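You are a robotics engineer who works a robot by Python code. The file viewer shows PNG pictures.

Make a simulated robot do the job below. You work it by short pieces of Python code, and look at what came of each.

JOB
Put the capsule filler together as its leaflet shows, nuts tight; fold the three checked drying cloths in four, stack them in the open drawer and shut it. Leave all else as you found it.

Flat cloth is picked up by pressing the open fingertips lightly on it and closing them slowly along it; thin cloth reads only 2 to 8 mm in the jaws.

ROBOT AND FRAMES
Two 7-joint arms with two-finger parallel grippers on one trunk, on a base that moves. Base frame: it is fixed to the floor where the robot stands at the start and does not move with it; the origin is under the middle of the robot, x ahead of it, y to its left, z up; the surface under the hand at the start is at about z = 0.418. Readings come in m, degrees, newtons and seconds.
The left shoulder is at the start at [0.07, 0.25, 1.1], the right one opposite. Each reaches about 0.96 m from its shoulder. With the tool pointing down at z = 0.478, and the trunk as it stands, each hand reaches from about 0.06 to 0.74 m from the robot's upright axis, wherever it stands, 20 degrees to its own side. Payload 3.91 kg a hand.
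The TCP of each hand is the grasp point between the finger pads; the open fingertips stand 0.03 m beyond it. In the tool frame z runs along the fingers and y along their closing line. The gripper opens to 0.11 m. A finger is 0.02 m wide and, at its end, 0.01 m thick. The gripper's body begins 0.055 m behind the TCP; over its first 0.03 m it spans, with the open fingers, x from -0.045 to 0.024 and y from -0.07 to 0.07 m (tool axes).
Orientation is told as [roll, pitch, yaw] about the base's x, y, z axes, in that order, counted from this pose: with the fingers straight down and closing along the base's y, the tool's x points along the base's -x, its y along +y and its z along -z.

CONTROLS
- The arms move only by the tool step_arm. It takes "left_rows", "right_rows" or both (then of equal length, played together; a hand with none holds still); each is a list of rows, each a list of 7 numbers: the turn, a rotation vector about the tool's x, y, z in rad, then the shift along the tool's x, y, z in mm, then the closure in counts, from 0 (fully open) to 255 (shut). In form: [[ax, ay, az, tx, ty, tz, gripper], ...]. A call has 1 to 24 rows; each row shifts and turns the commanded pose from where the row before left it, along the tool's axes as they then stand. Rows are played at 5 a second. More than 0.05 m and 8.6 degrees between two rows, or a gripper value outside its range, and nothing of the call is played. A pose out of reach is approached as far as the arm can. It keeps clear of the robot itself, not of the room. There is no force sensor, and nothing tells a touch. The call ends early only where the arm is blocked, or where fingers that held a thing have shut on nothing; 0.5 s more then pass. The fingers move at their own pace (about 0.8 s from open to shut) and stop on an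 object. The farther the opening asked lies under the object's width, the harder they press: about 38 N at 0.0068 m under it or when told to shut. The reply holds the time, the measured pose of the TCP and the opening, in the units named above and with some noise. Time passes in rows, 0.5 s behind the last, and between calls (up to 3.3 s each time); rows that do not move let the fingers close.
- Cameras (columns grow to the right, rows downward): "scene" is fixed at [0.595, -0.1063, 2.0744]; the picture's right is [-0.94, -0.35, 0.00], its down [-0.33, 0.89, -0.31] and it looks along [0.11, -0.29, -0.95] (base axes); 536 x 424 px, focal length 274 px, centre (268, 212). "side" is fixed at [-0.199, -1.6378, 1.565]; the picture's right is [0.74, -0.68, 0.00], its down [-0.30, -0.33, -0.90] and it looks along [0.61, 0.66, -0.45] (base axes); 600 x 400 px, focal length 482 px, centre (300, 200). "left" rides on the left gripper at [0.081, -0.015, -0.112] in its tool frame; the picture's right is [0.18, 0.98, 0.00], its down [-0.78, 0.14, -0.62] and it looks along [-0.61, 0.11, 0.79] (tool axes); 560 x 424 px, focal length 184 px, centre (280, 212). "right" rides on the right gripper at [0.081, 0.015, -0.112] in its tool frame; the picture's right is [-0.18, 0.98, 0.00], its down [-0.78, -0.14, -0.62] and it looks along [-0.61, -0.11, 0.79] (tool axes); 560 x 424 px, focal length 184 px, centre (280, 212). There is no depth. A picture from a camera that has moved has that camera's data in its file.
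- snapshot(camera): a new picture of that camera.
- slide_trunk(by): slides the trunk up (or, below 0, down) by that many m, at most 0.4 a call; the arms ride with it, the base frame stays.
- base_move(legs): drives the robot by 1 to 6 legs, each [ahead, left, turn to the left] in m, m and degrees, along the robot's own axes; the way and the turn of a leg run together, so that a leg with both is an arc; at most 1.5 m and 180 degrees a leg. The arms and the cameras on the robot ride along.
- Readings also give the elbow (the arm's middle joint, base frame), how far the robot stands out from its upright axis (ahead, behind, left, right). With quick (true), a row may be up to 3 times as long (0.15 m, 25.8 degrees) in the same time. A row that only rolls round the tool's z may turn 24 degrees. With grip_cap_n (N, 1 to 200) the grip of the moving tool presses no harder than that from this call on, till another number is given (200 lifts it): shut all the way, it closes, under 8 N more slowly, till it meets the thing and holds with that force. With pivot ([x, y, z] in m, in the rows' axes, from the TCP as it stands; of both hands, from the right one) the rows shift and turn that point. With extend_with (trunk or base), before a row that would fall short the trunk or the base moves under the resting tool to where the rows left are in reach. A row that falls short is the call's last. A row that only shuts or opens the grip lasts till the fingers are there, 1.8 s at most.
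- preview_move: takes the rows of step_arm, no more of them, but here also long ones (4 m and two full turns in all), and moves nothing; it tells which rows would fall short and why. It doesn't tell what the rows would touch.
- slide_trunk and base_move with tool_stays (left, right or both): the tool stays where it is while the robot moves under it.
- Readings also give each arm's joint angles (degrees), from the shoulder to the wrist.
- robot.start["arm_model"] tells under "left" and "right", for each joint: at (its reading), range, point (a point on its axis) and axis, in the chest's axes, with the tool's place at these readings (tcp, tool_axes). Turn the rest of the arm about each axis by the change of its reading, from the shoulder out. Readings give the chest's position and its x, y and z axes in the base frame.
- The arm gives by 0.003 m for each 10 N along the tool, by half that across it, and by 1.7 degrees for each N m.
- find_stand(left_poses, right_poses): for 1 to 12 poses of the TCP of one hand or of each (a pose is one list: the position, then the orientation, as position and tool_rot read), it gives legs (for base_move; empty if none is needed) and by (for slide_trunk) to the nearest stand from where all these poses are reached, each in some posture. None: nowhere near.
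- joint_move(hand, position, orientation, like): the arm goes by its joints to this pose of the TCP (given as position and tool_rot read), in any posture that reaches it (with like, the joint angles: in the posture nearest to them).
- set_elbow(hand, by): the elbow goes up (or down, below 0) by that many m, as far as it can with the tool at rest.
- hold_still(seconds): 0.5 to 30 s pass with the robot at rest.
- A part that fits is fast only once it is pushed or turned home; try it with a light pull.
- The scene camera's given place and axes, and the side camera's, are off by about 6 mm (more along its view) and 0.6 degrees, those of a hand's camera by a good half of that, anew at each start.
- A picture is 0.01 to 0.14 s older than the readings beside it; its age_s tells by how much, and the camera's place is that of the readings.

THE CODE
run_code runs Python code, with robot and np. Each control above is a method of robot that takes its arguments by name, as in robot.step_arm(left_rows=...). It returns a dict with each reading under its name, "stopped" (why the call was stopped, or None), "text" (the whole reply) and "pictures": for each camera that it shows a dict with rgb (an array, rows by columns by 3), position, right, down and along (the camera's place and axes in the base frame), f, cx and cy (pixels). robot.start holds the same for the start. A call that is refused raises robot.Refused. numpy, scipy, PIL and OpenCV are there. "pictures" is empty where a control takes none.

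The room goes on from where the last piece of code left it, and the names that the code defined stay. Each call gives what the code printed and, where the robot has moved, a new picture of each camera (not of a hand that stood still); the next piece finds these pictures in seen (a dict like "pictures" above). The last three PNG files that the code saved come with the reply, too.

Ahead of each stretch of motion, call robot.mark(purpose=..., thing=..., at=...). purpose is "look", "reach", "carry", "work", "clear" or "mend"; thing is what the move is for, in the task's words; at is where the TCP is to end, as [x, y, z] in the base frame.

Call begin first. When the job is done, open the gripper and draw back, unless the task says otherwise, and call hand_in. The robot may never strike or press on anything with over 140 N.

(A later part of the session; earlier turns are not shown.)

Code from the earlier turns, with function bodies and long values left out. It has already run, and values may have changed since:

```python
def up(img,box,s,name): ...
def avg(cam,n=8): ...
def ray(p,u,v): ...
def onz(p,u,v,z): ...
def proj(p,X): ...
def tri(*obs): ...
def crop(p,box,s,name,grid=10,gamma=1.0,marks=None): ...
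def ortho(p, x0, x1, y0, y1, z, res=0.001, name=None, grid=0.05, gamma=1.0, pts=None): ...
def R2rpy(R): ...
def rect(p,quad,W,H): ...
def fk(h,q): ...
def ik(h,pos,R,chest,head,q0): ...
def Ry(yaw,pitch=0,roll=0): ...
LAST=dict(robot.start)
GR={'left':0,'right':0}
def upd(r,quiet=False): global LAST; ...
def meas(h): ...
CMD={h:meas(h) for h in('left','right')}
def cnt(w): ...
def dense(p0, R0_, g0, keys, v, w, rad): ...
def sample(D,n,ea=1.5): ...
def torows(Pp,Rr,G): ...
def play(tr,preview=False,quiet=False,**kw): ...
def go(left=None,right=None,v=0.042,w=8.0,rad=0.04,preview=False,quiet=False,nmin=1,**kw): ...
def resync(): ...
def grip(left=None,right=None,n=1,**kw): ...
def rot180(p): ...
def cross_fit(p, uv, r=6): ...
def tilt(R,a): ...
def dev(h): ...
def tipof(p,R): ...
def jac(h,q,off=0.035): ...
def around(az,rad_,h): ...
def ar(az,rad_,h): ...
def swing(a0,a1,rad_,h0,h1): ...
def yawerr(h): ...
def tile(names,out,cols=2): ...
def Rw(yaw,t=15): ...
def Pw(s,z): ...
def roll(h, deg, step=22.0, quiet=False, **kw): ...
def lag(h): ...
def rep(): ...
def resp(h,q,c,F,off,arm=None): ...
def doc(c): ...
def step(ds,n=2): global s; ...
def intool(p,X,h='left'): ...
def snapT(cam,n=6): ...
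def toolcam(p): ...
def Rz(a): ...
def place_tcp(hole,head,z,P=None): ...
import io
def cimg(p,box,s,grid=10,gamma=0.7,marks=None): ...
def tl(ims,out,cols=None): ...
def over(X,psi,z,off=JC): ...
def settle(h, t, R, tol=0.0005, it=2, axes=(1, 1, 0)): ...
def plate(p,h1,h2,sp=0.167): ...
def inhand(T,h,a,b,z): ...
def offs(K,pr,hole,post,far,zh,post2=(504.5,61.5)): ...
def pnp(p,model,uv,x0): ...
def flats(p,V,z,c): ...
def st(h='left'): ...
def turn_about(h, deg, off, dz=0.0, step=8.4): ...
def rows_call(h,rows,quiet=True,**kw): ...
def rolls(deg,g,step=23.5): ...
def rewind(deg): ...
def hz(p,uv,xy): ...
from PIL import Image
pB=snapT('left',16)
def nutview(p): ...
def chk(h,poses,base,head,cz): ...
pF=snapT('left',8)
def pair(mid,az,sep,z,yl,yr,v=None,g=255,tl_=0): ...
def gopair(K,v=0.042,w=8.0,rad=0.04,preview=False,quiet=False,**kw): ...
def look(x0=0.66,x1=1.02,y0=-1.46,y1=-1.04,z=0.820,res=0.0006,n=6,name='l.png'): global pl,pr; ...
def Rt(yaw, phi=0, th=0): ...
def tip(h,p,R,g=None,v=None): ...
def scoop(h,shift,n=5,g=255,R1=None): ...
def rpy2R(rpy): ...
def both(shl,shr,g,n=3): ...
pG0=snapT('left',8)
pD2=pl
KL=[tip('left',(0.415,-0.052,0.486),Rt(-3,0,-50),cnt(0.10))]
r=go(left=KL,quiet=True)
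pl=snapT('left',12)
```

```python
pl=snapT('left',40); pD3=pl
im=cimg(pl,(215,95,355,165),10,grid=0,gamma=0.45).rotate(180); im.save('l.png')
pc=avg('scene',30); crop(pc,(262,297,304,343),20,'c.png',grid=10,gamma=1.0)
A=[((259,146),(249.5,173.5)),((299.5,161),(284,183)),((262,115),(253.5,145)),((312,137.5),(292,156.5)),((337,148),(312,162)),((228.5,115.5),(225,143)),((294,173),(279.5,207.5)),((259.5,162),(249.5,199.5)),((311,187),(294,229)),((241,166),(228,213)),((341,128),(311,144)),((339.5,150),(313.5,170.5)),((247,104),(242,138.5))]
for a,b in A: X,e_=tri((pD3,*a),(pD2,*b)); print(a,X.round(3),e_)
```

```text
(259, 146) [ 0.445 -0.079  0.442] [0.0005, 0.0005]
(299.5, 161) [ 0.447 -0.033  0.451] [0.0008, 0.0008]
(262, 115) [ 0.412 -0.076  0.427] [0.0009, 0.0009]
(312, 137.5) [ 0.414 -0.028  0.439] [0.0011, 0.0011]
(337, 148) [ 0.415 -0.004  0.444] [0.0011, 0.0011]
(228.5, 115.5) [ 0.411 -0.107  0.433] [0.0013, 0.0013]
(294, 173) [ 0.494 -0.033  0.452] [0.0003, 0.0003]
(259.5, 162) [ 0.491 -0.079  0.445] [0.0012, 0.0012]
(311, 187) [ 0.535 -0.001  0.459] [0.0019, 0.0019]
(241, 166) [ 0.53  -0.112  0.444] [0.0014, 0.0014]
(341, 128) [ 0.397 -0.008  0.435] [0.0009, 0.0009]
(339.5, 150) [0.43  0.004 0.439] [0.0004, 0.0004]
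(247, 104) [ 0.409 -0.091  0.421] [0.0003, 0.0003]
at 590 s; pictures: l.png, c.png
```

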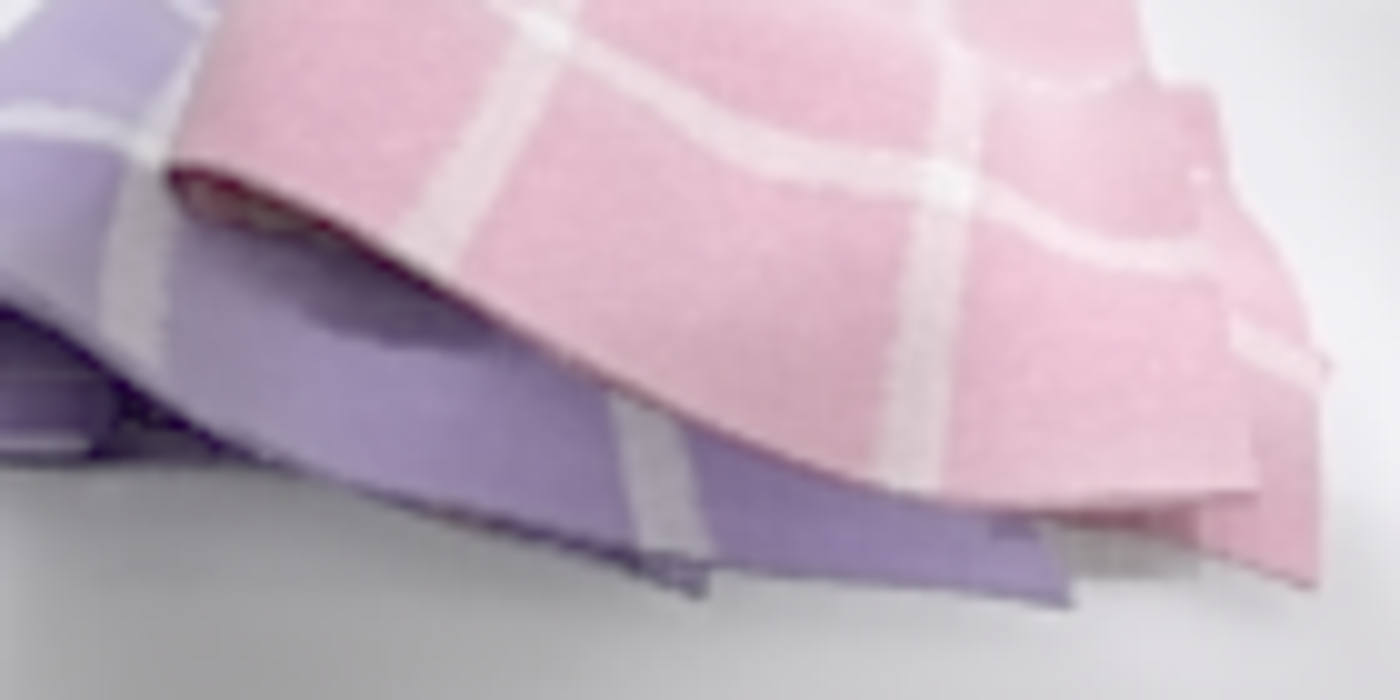

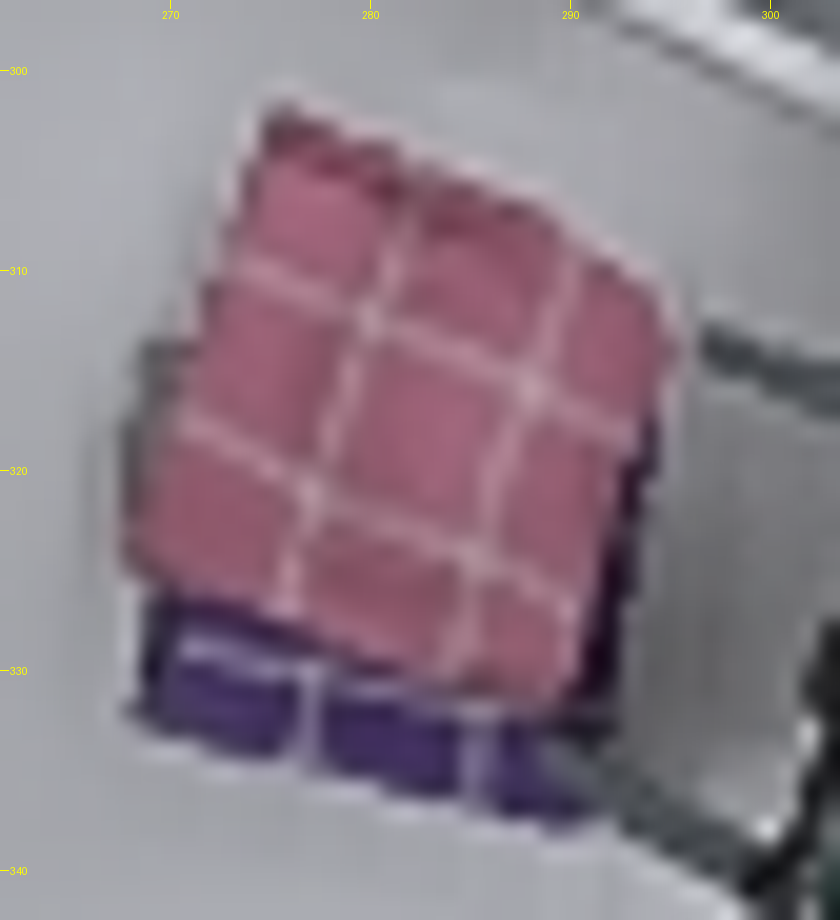

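```python
robot.mark(purpose='mend',thing='pink checked cloth',at=[0.485,-0.107,0.453])
Rg=Rt(-2,5); OP=cnt(0.037)
KL=[tip('left',(0.465,-0.095,0.50),Rt(-2,3,-12),OP),tip('left',(0.485,-0.104,0.46),Rg,OP),tip('left',(0.485,-0.104,0.4215),Rg,OP,0.012)]
go(left=KL,rad=0.015,quiet=True); st()
pl=snapT('left',6)
crop(pl,(200,90,420,240),5,'l.png',grid=20,gamma=0.9)
```

```text
t 592.8 pos [0.4846, -0.1073, 0.454] rot [5.0, 0.0, -2.0] dev [-0.3 -0.4 -0.4] lag [-0.  0. -0.] w 0.0369 j7 65.6
at 593 s; pictures: scene, left, side, l.png
```

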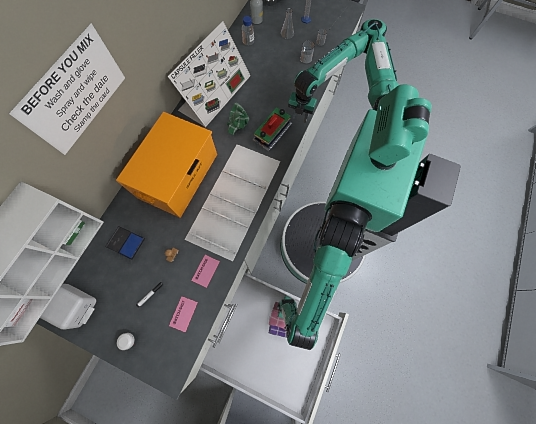

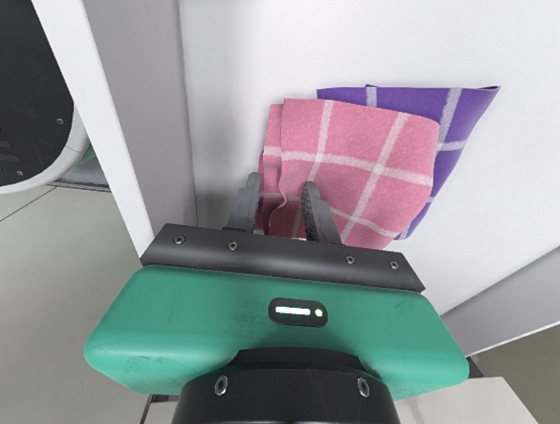

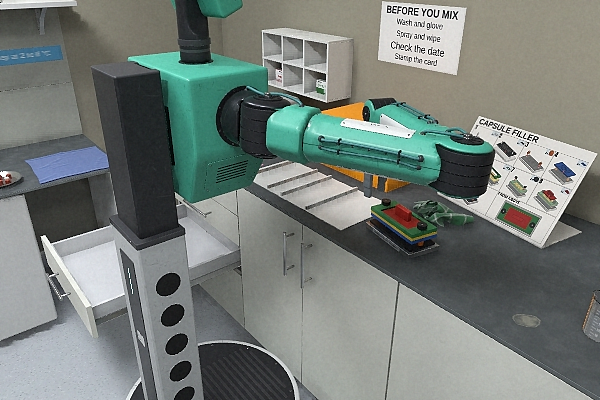

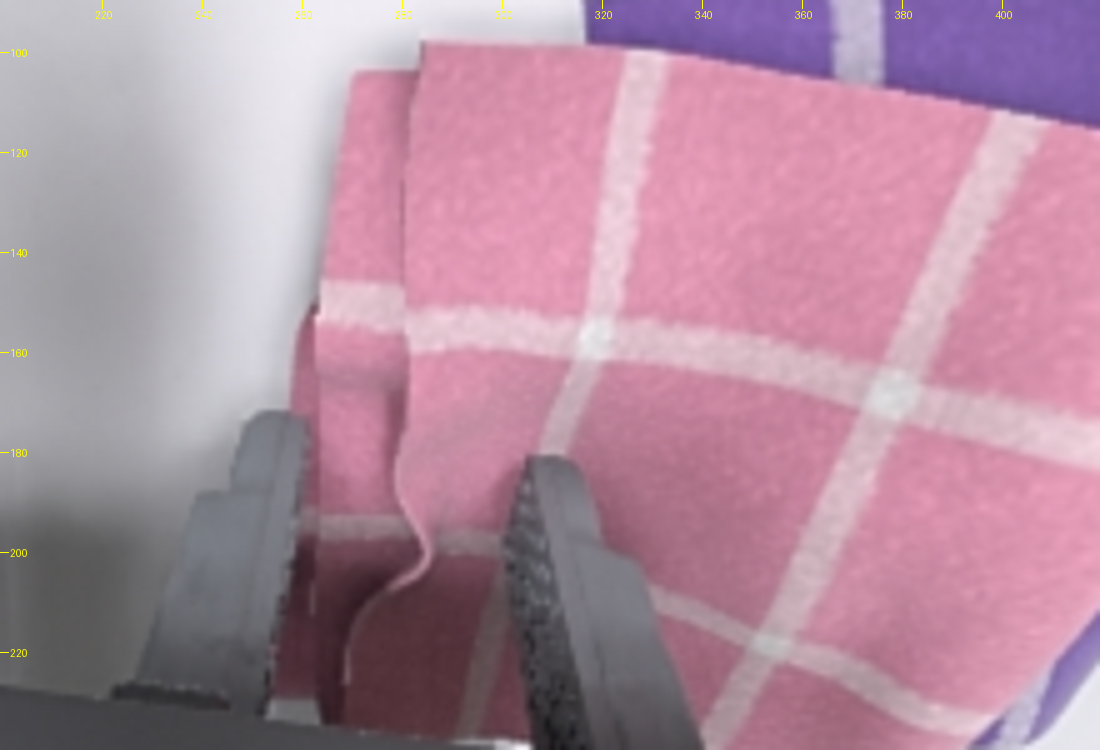

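```python
go(left=[tip('left',(0.485,-0.109,0.4225),Rg,OP,0.006),tip('left',(0.485,-0.109,0.4172),Rg,OP,0.005)],rad=0.001,quiet=True); st()
p1=snapT('left',6)
crop(p1,(200,90,420,240),5,'l.png',grid=20,gamma=0.9)
```

```text
t 594.0 pos [0.4845, -0.1117, 0.4516] rot [5.0, -0.1, -2.0] dev [-0.4  0.2  1.5] lag [ 0.   -0.1  -0.01] w 0.0369 j7 65.6
at 594 s; pictures: scene, left, side, l.png
```

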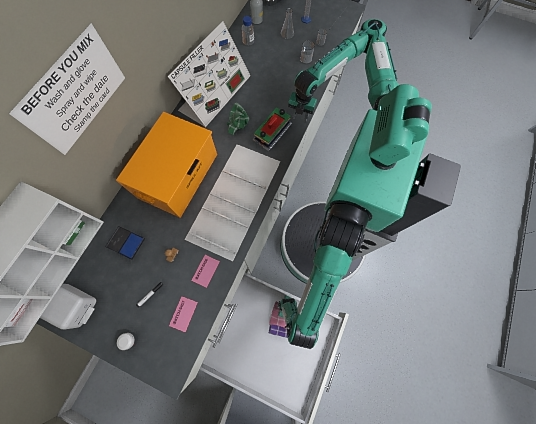

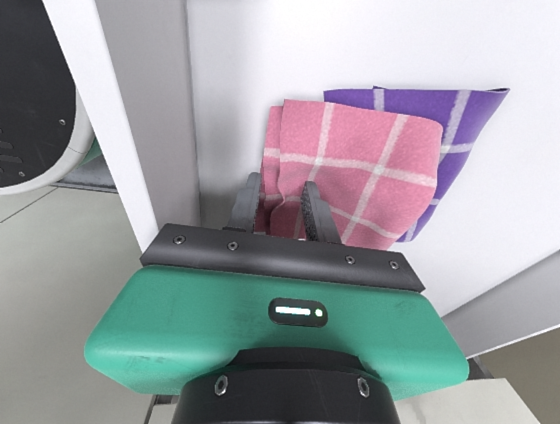

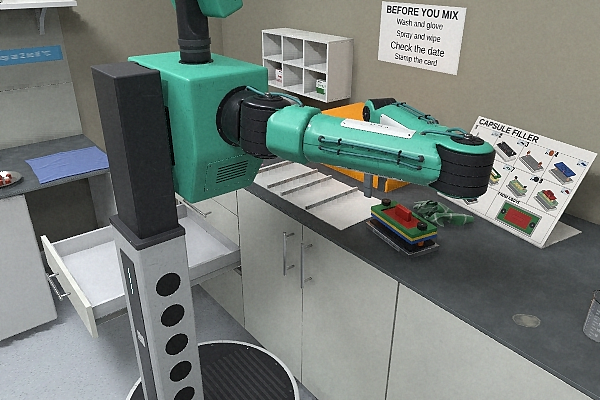

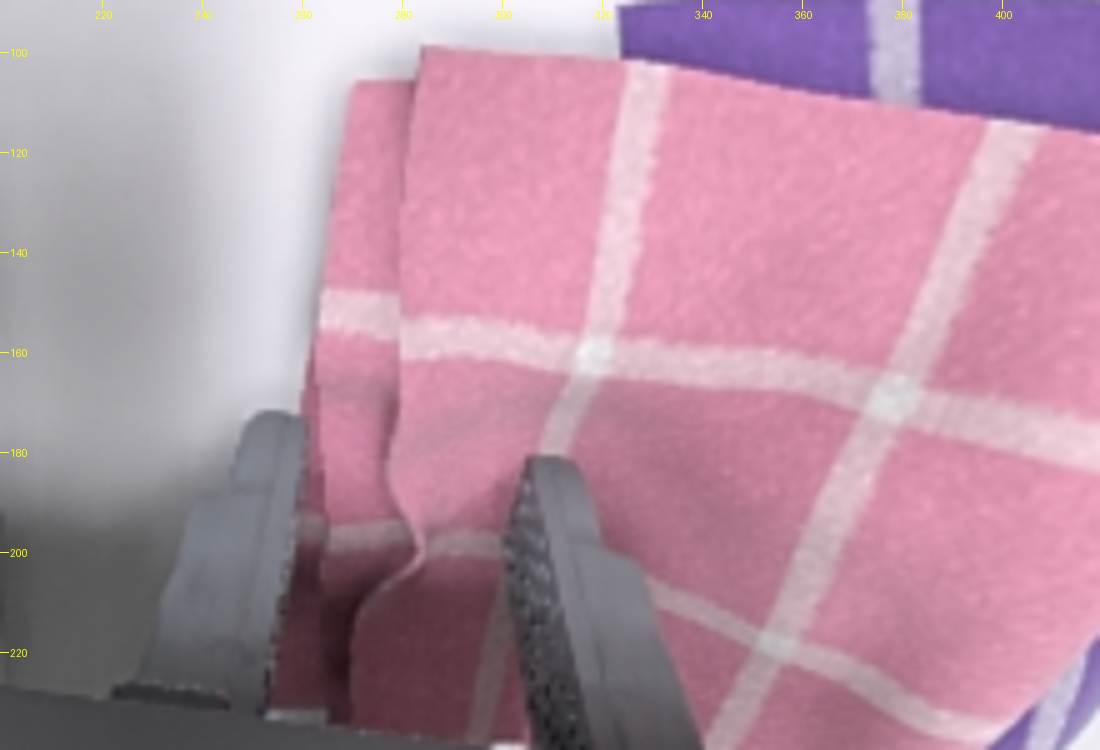

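```python
scoop('left',(0,0.015,0),n=4); st()
p2=snapT('left',4)
go(left=[tip('left',(0.485,-0.09,0.45),Rt(-2,5),255,0.015),tip('left',(0.485,-0.072,0.492),Rt(-2,8),255,0.02)],rad=0.02,quiet=True); st()
pl=snapT('left',10)
tl([cimg(p2,(200,70,430,240),3.3,grid=20,gamma=0.9),cimg(pl,(200,70,430,240),3.3,grid=20,gamma=0.8)],'l.png')
```

```text
t 595.2 pos [0.4845, -0.0979, 0.4519] rot [4.8, 0.0, -2.1] dev [-0.4 -1.   1.8] lag [ 0.2  -0.01  0.1 ] w 0.0033 j7 64.4
t 596.9 pos [0.4846, -0.0761, 0.5241] rot [7.7, 0.0, -2.0] dev [-0.2  0.5 -0.6] lag [0.3 0.  0. ] w 0.0033 j7 69.5
at 597 s; pictures: scene, left, side, l.png
```

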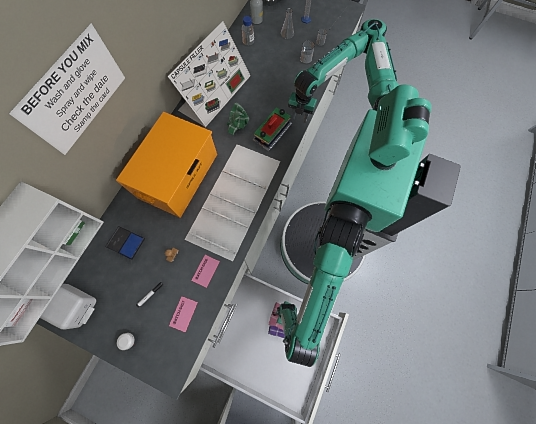

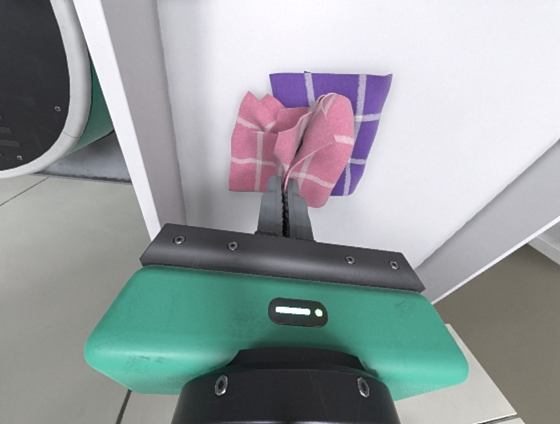

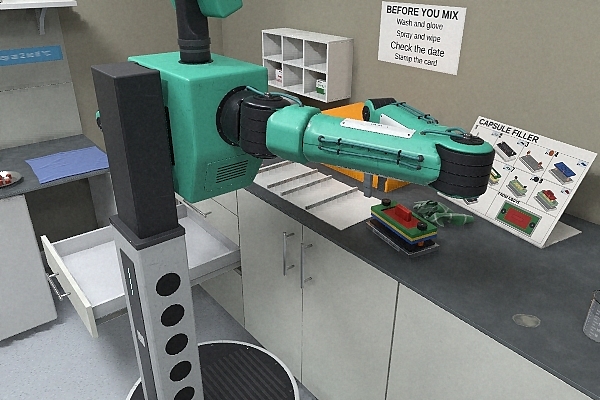

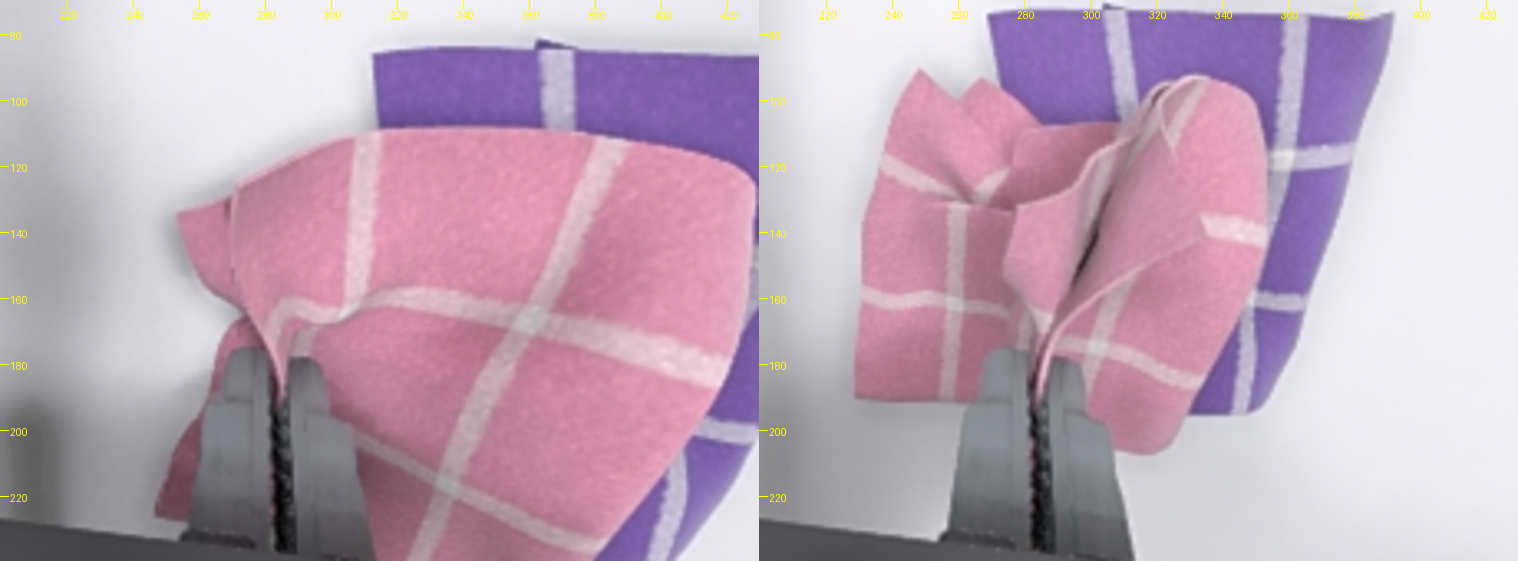

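```python
pl=snapT('left',24); pD4=pl
crop(pl,(220,70,360,210),8,'l.png',grid=10,gamma=1.1)
ortho(pl,0.38,0.58,-0.16,0.06,0.425,res=0.00025,name='r.png',grid=0.02,gamma=1.0)
```

```text
at 597 s; pictures: l.png, r.png
```

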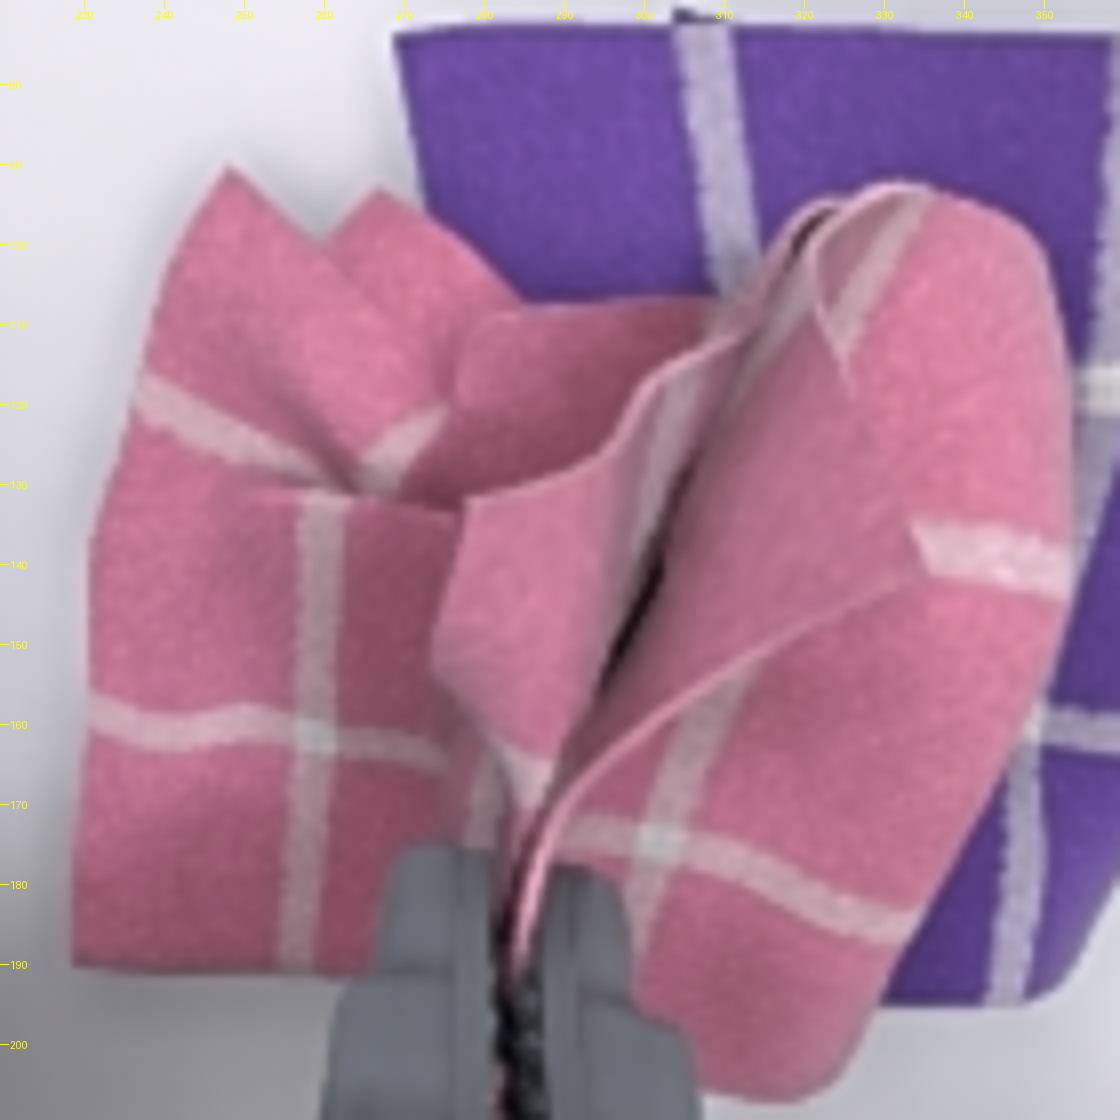

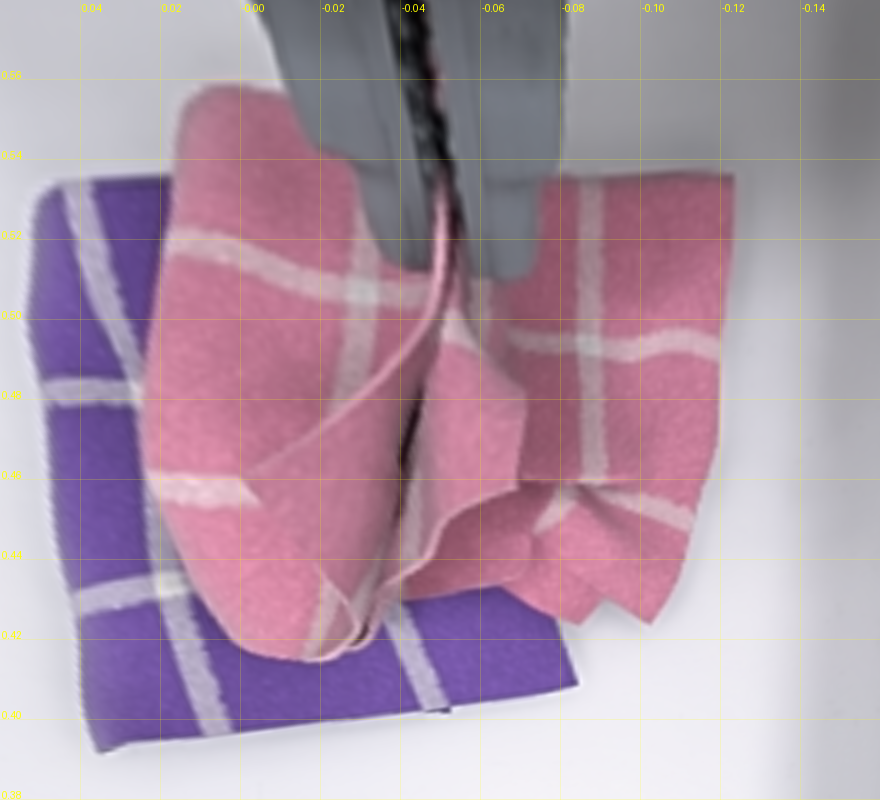

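```python
go(left=[tip('left',(0.484,-0.088,0.462),Rt(-2,6),255,0.02),tip('left',(0.484,-0.093,0.432),Rt(-2,5),255,0.015)],rad=0.01,quiet=True)
robot.mark(purpose='clear',thing='pink checked cloth',at=[0.48,-0.08,0.56])
scoop('left',(0,-0.016,0.001),n=3,g=cnt(0.04))
go(left=[tip('left',(0.484,-0.118,0.47),Rt(-2,3),cnt(0.045),0.02),tip('left',(0.485,-0.09,0.53),Rt(-3,0),cnt(0.09))],rad=0.02,quiet=True); st()
pl=snapT('left',12); pD5=pl; pc=avg('scene',20)
ortho(pl,0.37,0.59,-0.16,0.08,0.435,res=0.00028,name='r.png',grid=0.02,gamma=1.0)
```

```text
t 601.0 pos [0.484, -0.0902, 0.5626] rot [0.3, -0.1, -3.0] dev [-1.  -0.2 -0.4] lag [-0.3 -0.1 -0. ] w 0.09 j7 68.0
at 601 s; pictures: scene, left, side, r.png
```

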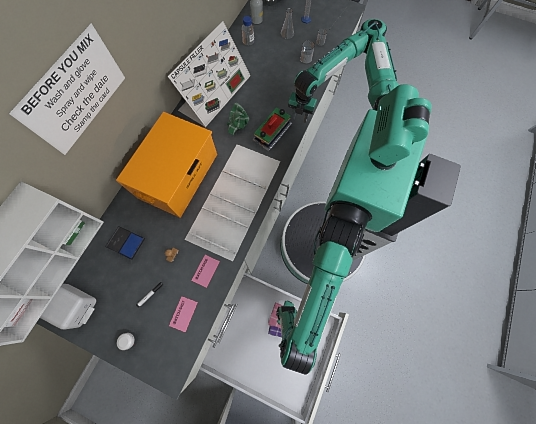

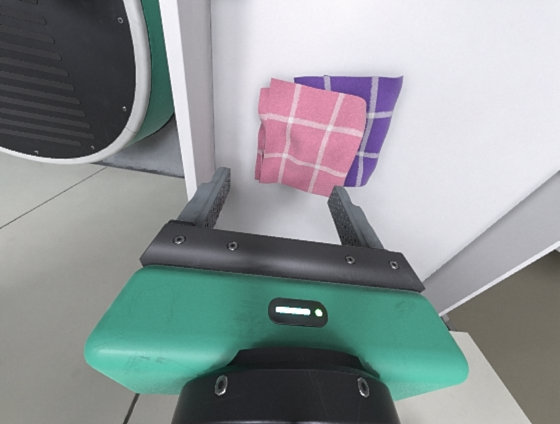

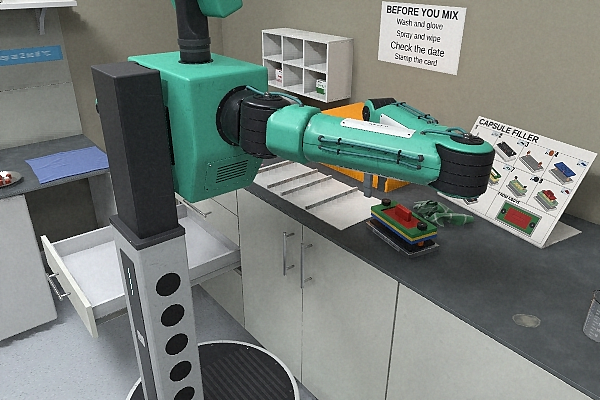

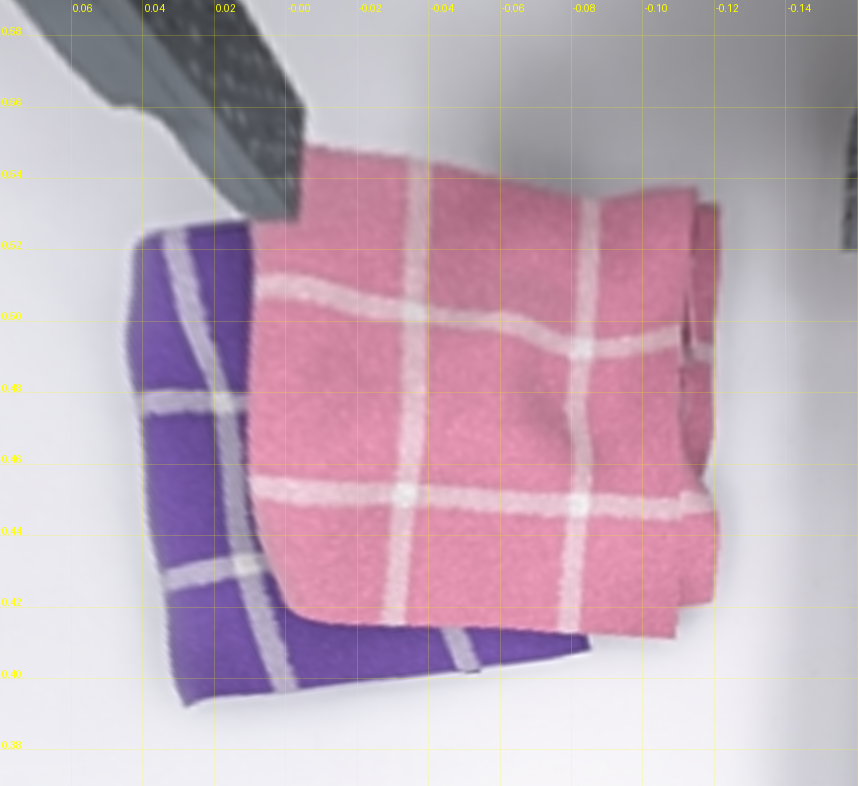

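```python
def oimg(p,x0,x1,y0,y1,z,res,grid=0.02,gamma=0.6,pts=None):
    b=io.BytesIO(); b.name='x.png'; ortho(p,x0,x1,y0,y1,z,res=res,name=b,grid=grid,gamma=gamma,pts=pts); b.seek(0); return Image.open(b).copy()
pG1=snapT('right',24)
tl([oimg(p,0.98,1.20,-1.06,-0.78,0.835,0.00038) for p in(pF,pG1,pG0,pB)],'l.png',2)
crop(pF,(345,0,500,135),7,'r.png',grid=10,gamma=0.7)
crop(pG1,(15,95,150,215),8,'s.png',grid=10,gamma=0.6)
```

```text
at 601 s; pictures: l.png, r.png, s.png
```

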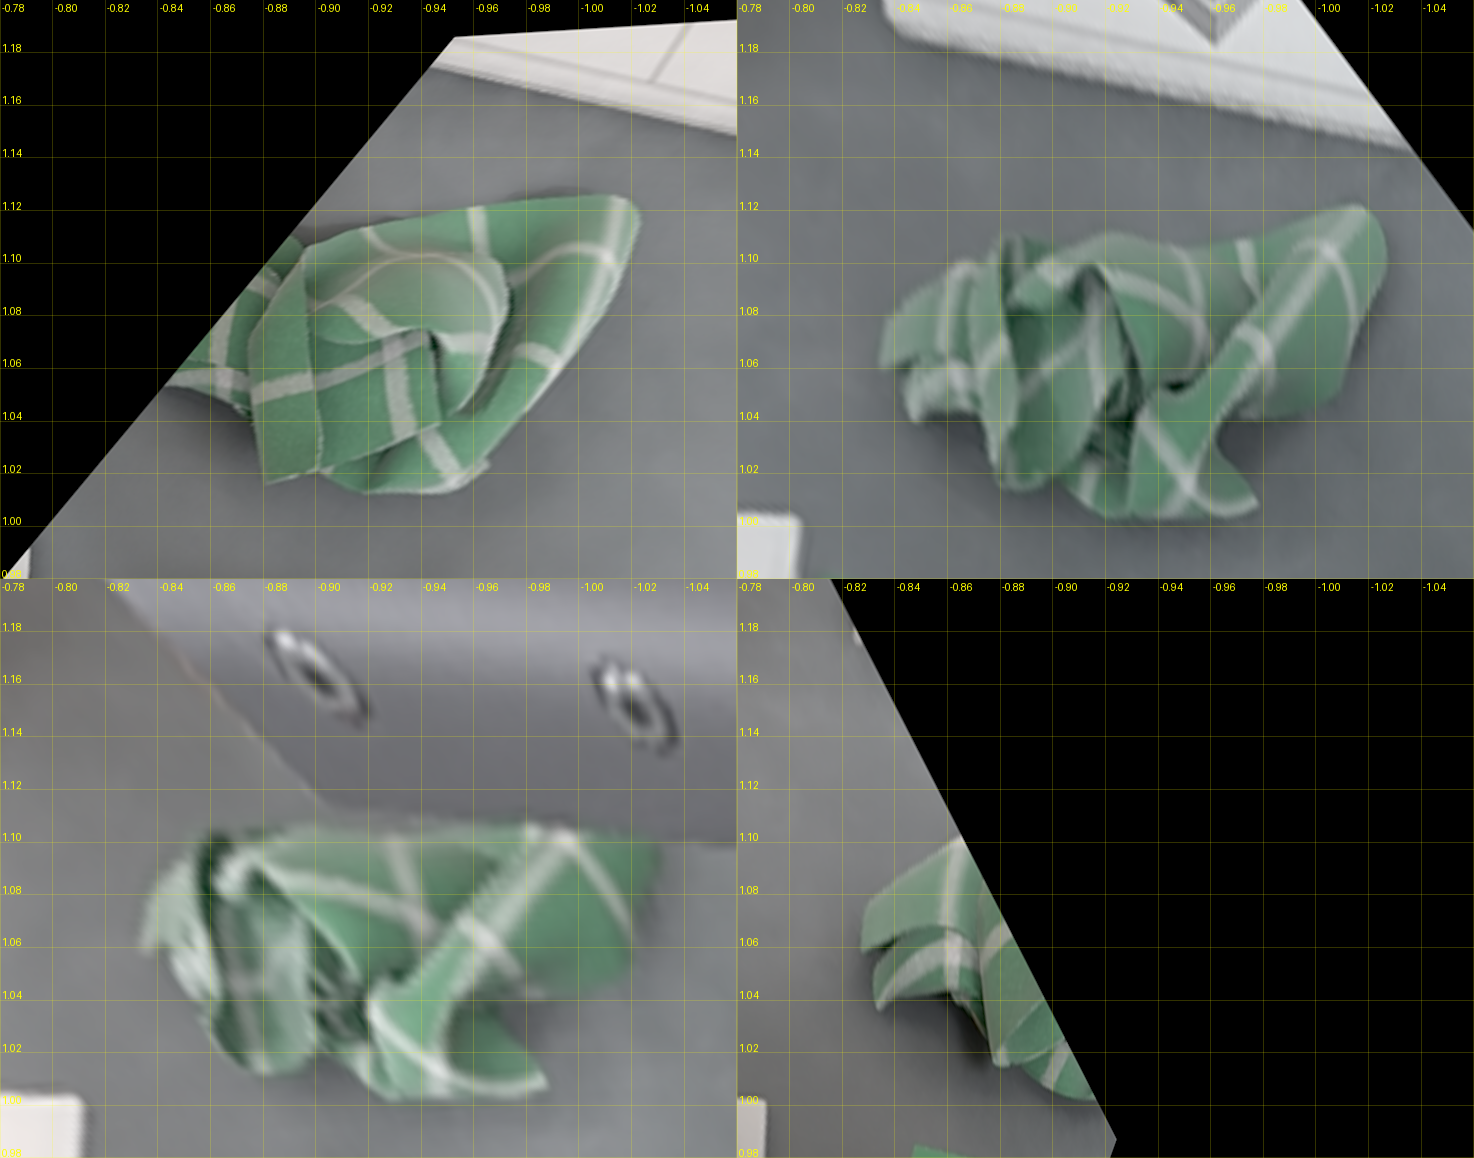

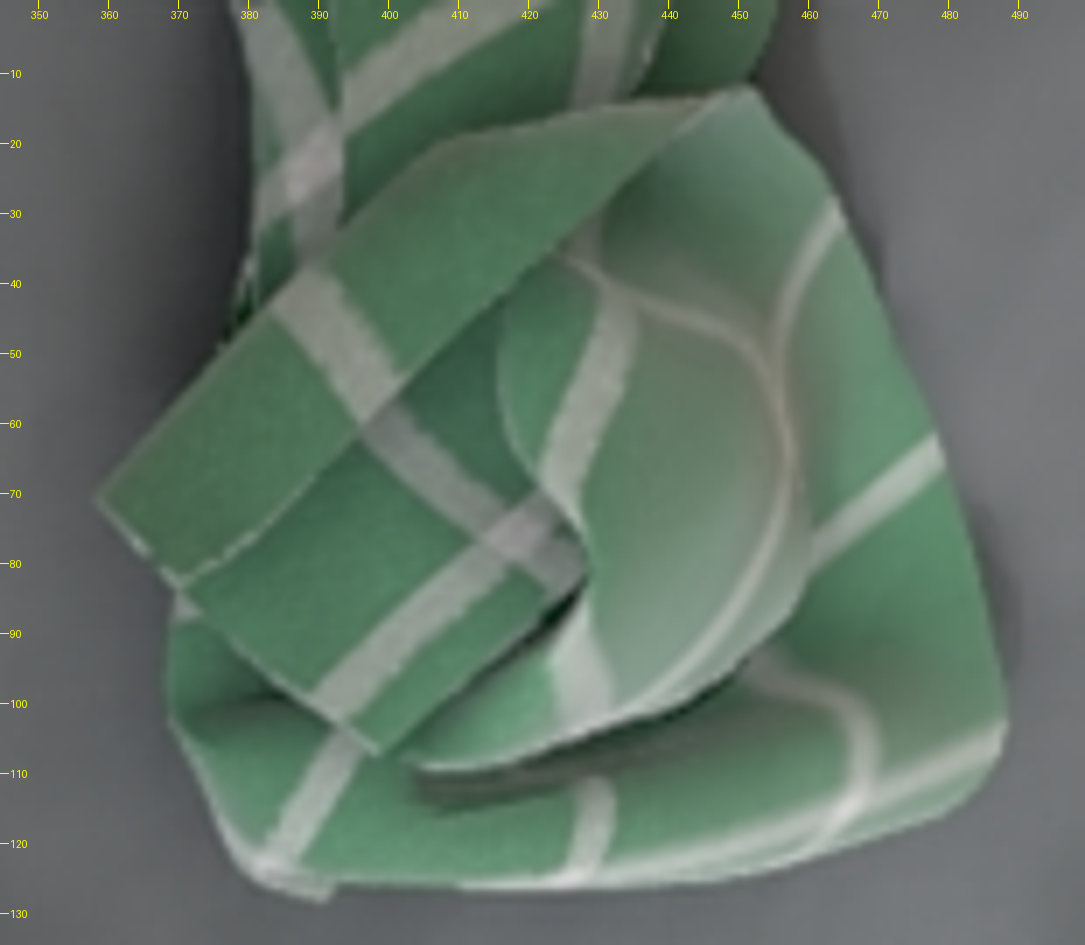

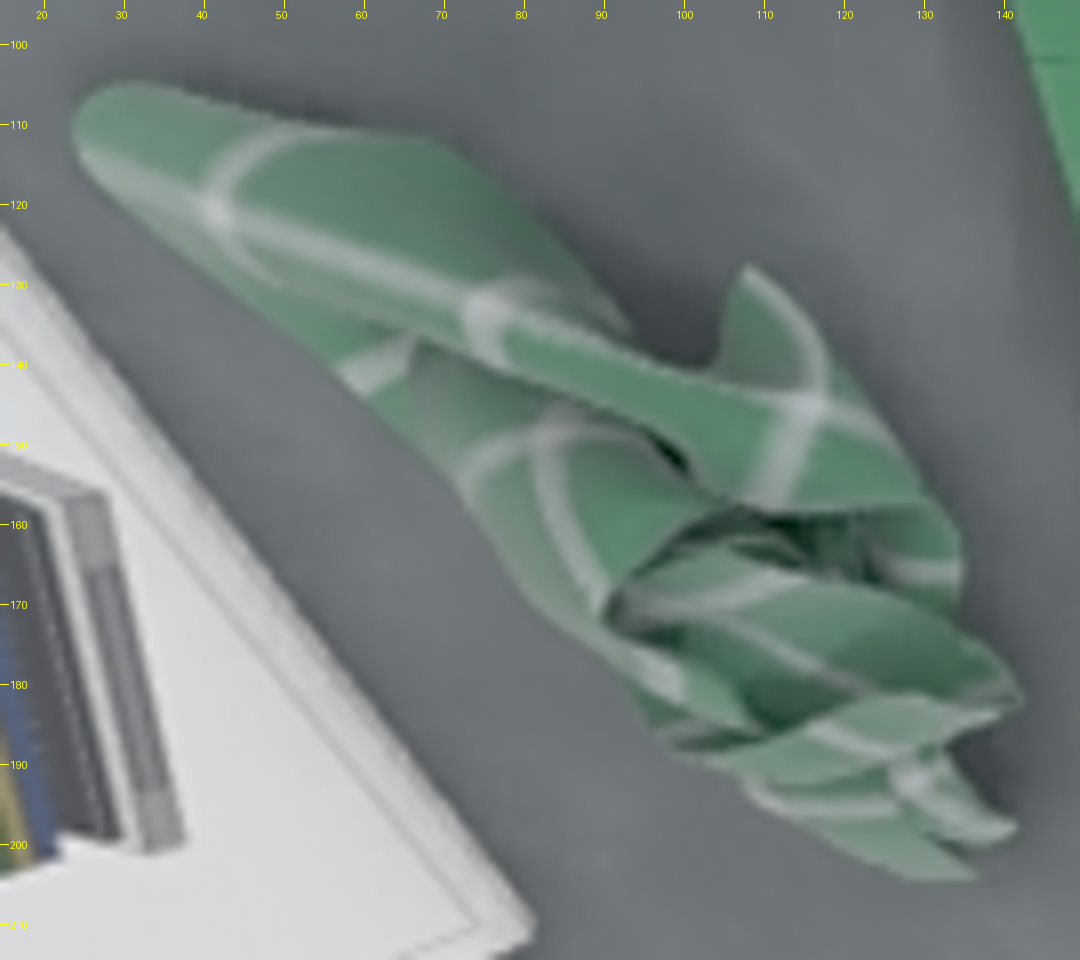

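```python
robot.mark(purpose='reach',thing='green checked cloth',at=[1.03,-0.89,0.87])
r=upd(robot.base_move(legs=[[0.022,-0.63,-0.4]])); print(r['robot x, y, heading'],r['right_elbow']); resync()
OP=cnt(0.05)
KL=[((0.58,-0.66,0.95),Ry(-4),OP),((0.80,-0.80,1.04),Ry(-4),OP),((1.02,-0.89,1.02),Ry(-4),OP),((1.035,-0.892,0.965),Ry(-4),OP)]
go(left=KL,rad=0.07,v=0.047,preview=True)
if not r['stopped']:
    r=go(left=KL,rad=0.07,v=0.047); print(r['left_elbow'])
pl=snapT('left',12); pG2=pl
crop(pl,(130,70,380,230),5,'l.png',grid=10,gamma=0.7)
```

```text
t 605.0 stopped None
  left [0.4679, -0.726, 0.5629] [0.1, 0.0, -3.2] 0.09 [-12.4, 71.8, -70.8, 90.1, 17.8, -19.0, 67.7]
  right [0.7179, -1.5575, 1.0394] [-0.1, 0.1, 90.0] 0.0447 [84.4, 68.2, -87.7, 135.9, 86.2, -89.5, -26.1]
[0.3385, -1.2493, -3.9] [0.535, -1.88, 1.235]
22 rows: left hand would fall short: row 15, 16, 17, 18, 19, 20 (row 15: joint 2, 7 at its end (1 is at the shoulder); short by 0.036 m and 1.0 degrees; another posture of the arm reaches the last pose; with extend_with the robot looks for a place from which the rows are in reach)
t 609.4 stopped None
  left [0.7662, -0.7771, 1.024] [-0.9, -0.1, -4.2] 0.0492 [-24.2, 146.6, -27.3, 121.7, -35.4, 24.9, 172.6]
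  right [0.7178, -1.5574, 1.0394] [-0.1, 0.1, 90.0] 0.0447 [84.4, 68.4, -87.7, 136.1, 86.2, -89.5, -26.0]
  err left [-268.8  114.9   59. ] [-0.9  -0.04 -0.2 ] rows 22
[0.592, -0.79, 1.5442]
at 609 s; pictures: scene, right, left, side, l.png
```

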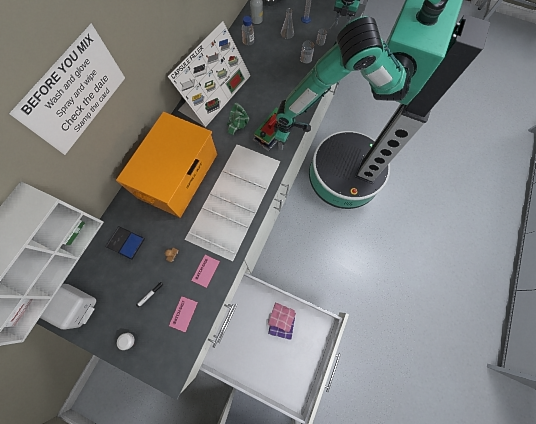

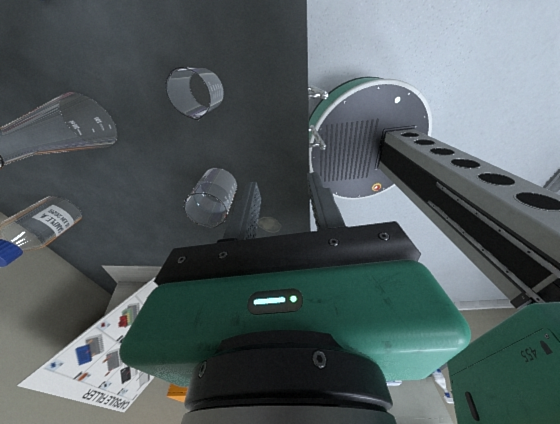

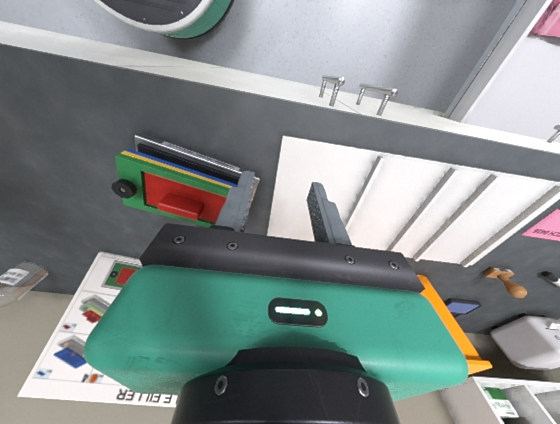

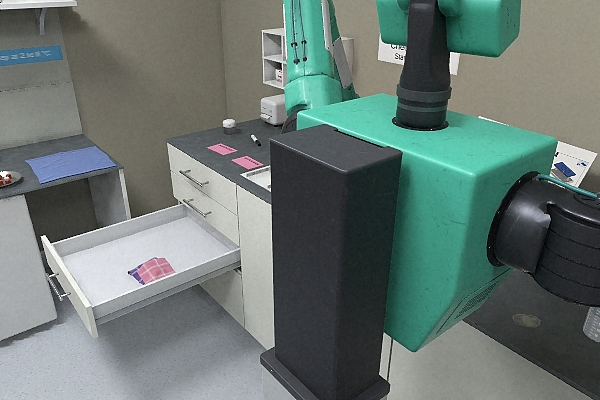

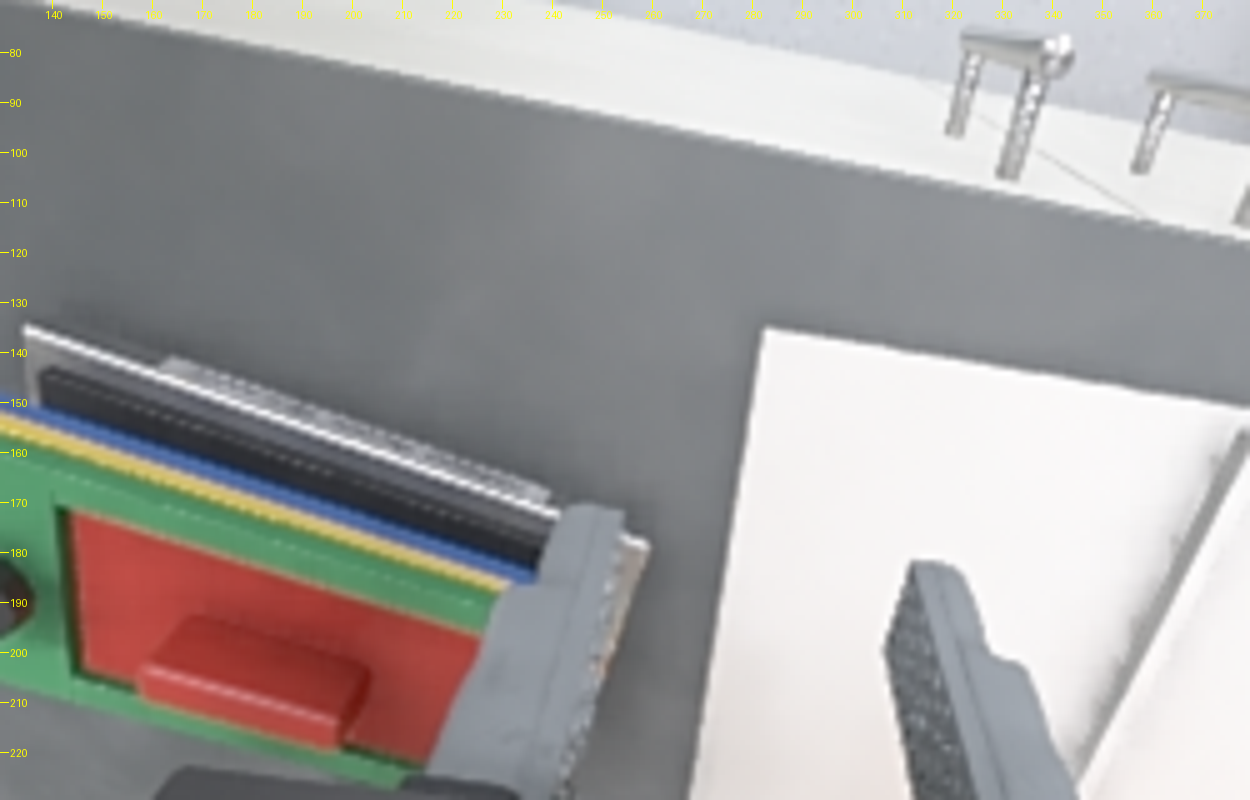

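```python
resync(); GR['left']=OP
_play=play
def play(tr,preview=False,quiet=False,**kw):
    r=_play(tr,preview,quiet,**kw)
    if r is not None and any(np.linalg.norm(meas(h)[0]-CMD[h][0])>0.015 for h in tr):
        print('FELL SHORT',r['text'][:600]); resync(); r['stopped']=r['stopped'] or 'short'
    return r
ch=np.array(LAST['chest position']); hd=LAST['robot x, y, heading'][2]
qa=np.array(LAST['left_joint angles'])
for tgt in[(0.98,-0.89,1.05),(0.92,-0.89,1.06)]:
    qb,e_,el=ik('left',tgt,Ry(-4),ch,hd,np.array([75,40,-88,90,78,-85,45.])); print(tgt,qb.round(0),e_.round(1),el.round(2))
    for s_ in np.linspace(0,1,9):
        a_,b_,pts,_=fk('left',qa+(qb-qa)*s_); Pw_=Rz(hd)@a_+ch; z_=Rz(hd)@b_[:,2]
        print('  ',Pw_.round(3),z_.round(2),'wrist',(Rz(hd)@pts[5]+ch).round(2),'elbow',(Rz(hd)@pts[3]+ch).round(2))
```

```text
(0.98, -0.89, 1.05) [ 83.  59. -82.  91.  86. -92.  32.] 0.0 [ 0.67 -0.69  1.23]
   [ 0.764 -0.779  1.027] [ 0.01 -0.02 -1.  ] wrist [ 0.76 -0.78  1.22] elbow [ 0.59 -0.79  1.55]
   [ 0.83  -0.735  1.065] [ 0.46 -0.1  -0.88] wrist [ 0.74 -0.72  1.23] elbow [ 0.51 -0.73  1.52]
   [ 0.87  -0.668  1.095] [ 0.75  0.02 -0.66] wrist [ 0.73 -0.67  1.22] elbow [ 0.45 -0.67  1.47]
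   [ 0.886 -0.607  1.092] [ 0.82  0.23 -0.52] wrist [ 0.73 -0.65  1.19] elbow [ 0.42 -0.64  1.4 ]
   [ 0.898 -0.581  1.055] [ 0.74  0.39 -0.55] wrist [ 0.76 -0.65  1.16] elbow [ 0.43 -0.61  1.32]
   [ 0.919 -0.609  1.006] [ 0.6  0.4 -0.7] wrist [ 0.81 -0.68  1.14] elbow [ 0.46 -0.61  1.26]
   [ 0.95  -0.685  0.979] [ 0.43  0.27 -0.86] wrist [ 0.87 -0.74  1.14] elbow [ 0.52 -0.62  1.21]
   [ 0.975 -0.787  0.993] [ 0.23  0.1  -0.97] wrist [ 0.93 -0.81  1.18] elbow [ 0.6  -0.65  1.2 ]
   [ 0.98 -0.89  1.05] [ 0.  0. -1.] wrist [ 0.98 -0.89  1.24] elbow [ 0.67 -0.69  1.23]
(0.92, -0.89, 1.06) [ 83.  66. -81. 104.  88. -93.  37.] 0.0 [ 0.63 -0.66  1.23]
   [ 0.764 -0.779  1.027] [ 0.01 -0.02 -1.  ] wrist [ 0.76 -0.78  1.22] elbow [ 0.59 -0.79  1.55]
   [ 0.824 -0.745  1.064] [ 0.45 -0.11 -0.89] wrist [ 0.74 -0.72  1.23] elbow [ 0.51 -0.73  1.53]
   [ 0.861 -0.689  1.096] [ 0.74 -0.   -0.68] wrist [ 0.72 -0.69  1.22] elbow [ 0.45 -0.68  1.48]
   [ 0.876 -0.636  1.1  ] [ 0.82  0.2  -0.54] wrist [ 0.72 -0.67  1.2 ] elbow [ 0.42 -0.64  1.41]
   [ 0.883 -0.613  1.07 ] [ 0.75  0.35 -0.56] wrist [ 0.74 -0.68  1.18] elbow [ 0.41 -0.62  1.34]
   [ 0.896 -0.639  1.028] [ 0.62  0.36 -0.7 ] wrist [ 0.78 -0.71  1.16] elbow [ 0.44 -0.61  1.28]
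   [ 0.915 -0.708  1.002] [ 0.45  0.24 -0.86] wrist [ 0.83 -0.75  1.17] elbow [ 0.49 -0.61  1.23]
   [ 0.926 -0.801  1.012] [ 0.24  0.08 -0.97] wrist [ 0.88 -0.82  1.2 ] elbow [ 0.56 -0.63  1.22]
   [ 0.92 -0.89  1.06] [ 0.  0. -1.] wrist [ 0.92 -0.89  1.25] elbow [ 0.63 -0.66  1.23]
at 609 s; pictures: none, as the robot has not moved
```

```python
robot.mark(purpose='mend',thing='green checked cloth',at=[0.93,-0.89,1.055])
r=upd(robot.joint_move(hand='left',position=[0.93,-0.89,1.055],orientation=[0,0,-4],like=[83,64,-81,102,88,-93,37])); resync()
if not r['stopped']:
    robot.mark(purpose='reach',thing='green checked cloth',at=[1.03,-0.89,0.87])
    r=go(left=[((1.02,-0.89,1.01),Ry(-4),OP),((1.035,-0.892,0.965),Ry(-4),OP)]); print(r['left_elbow'])
pl=snapT('left',12); pG2=pl
crop(pl,(130,70,380,230),5,'l.png',grid=10,gamma=0.7)
```

```text
t 614.1 stopped None
  left [0.93, -0.8903, 1.0548] [0.1, -0.1, -4.2] 0.0492 [79.8, 65.2, -77.6, 102.6, 86.2, -93.8, 36.5]
  right [0.7179, -1.5574, 1.0394] [-0.1, 0.2, 90.0] 0.0447 [84.4, 68.4, -87.7, 136.2, 86.2, -89.5, -26.0]
t 615.5 stopped None
  left [1.035, -0.8915, 0.9651] [0.0, 0.1, -3.6] 0.0492 [75.6, 51.5, -81.0, 78.2, 81.7, -85.8, 26.5]
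  right [0.7177, -1.5574, 1.0395] [-0.1, 0.1, 90.0] 0.0447 [84.5, 68.5, -87.6, 136.3, 86.3, -89.6, -25.9]
  err left [0.  0.5 0.1] [0.01 0.1  0.4 ] rows 5
[0.7022, -0.7241, 1.1869]
at 615 s; pictures: scene, left, side, l.png
```

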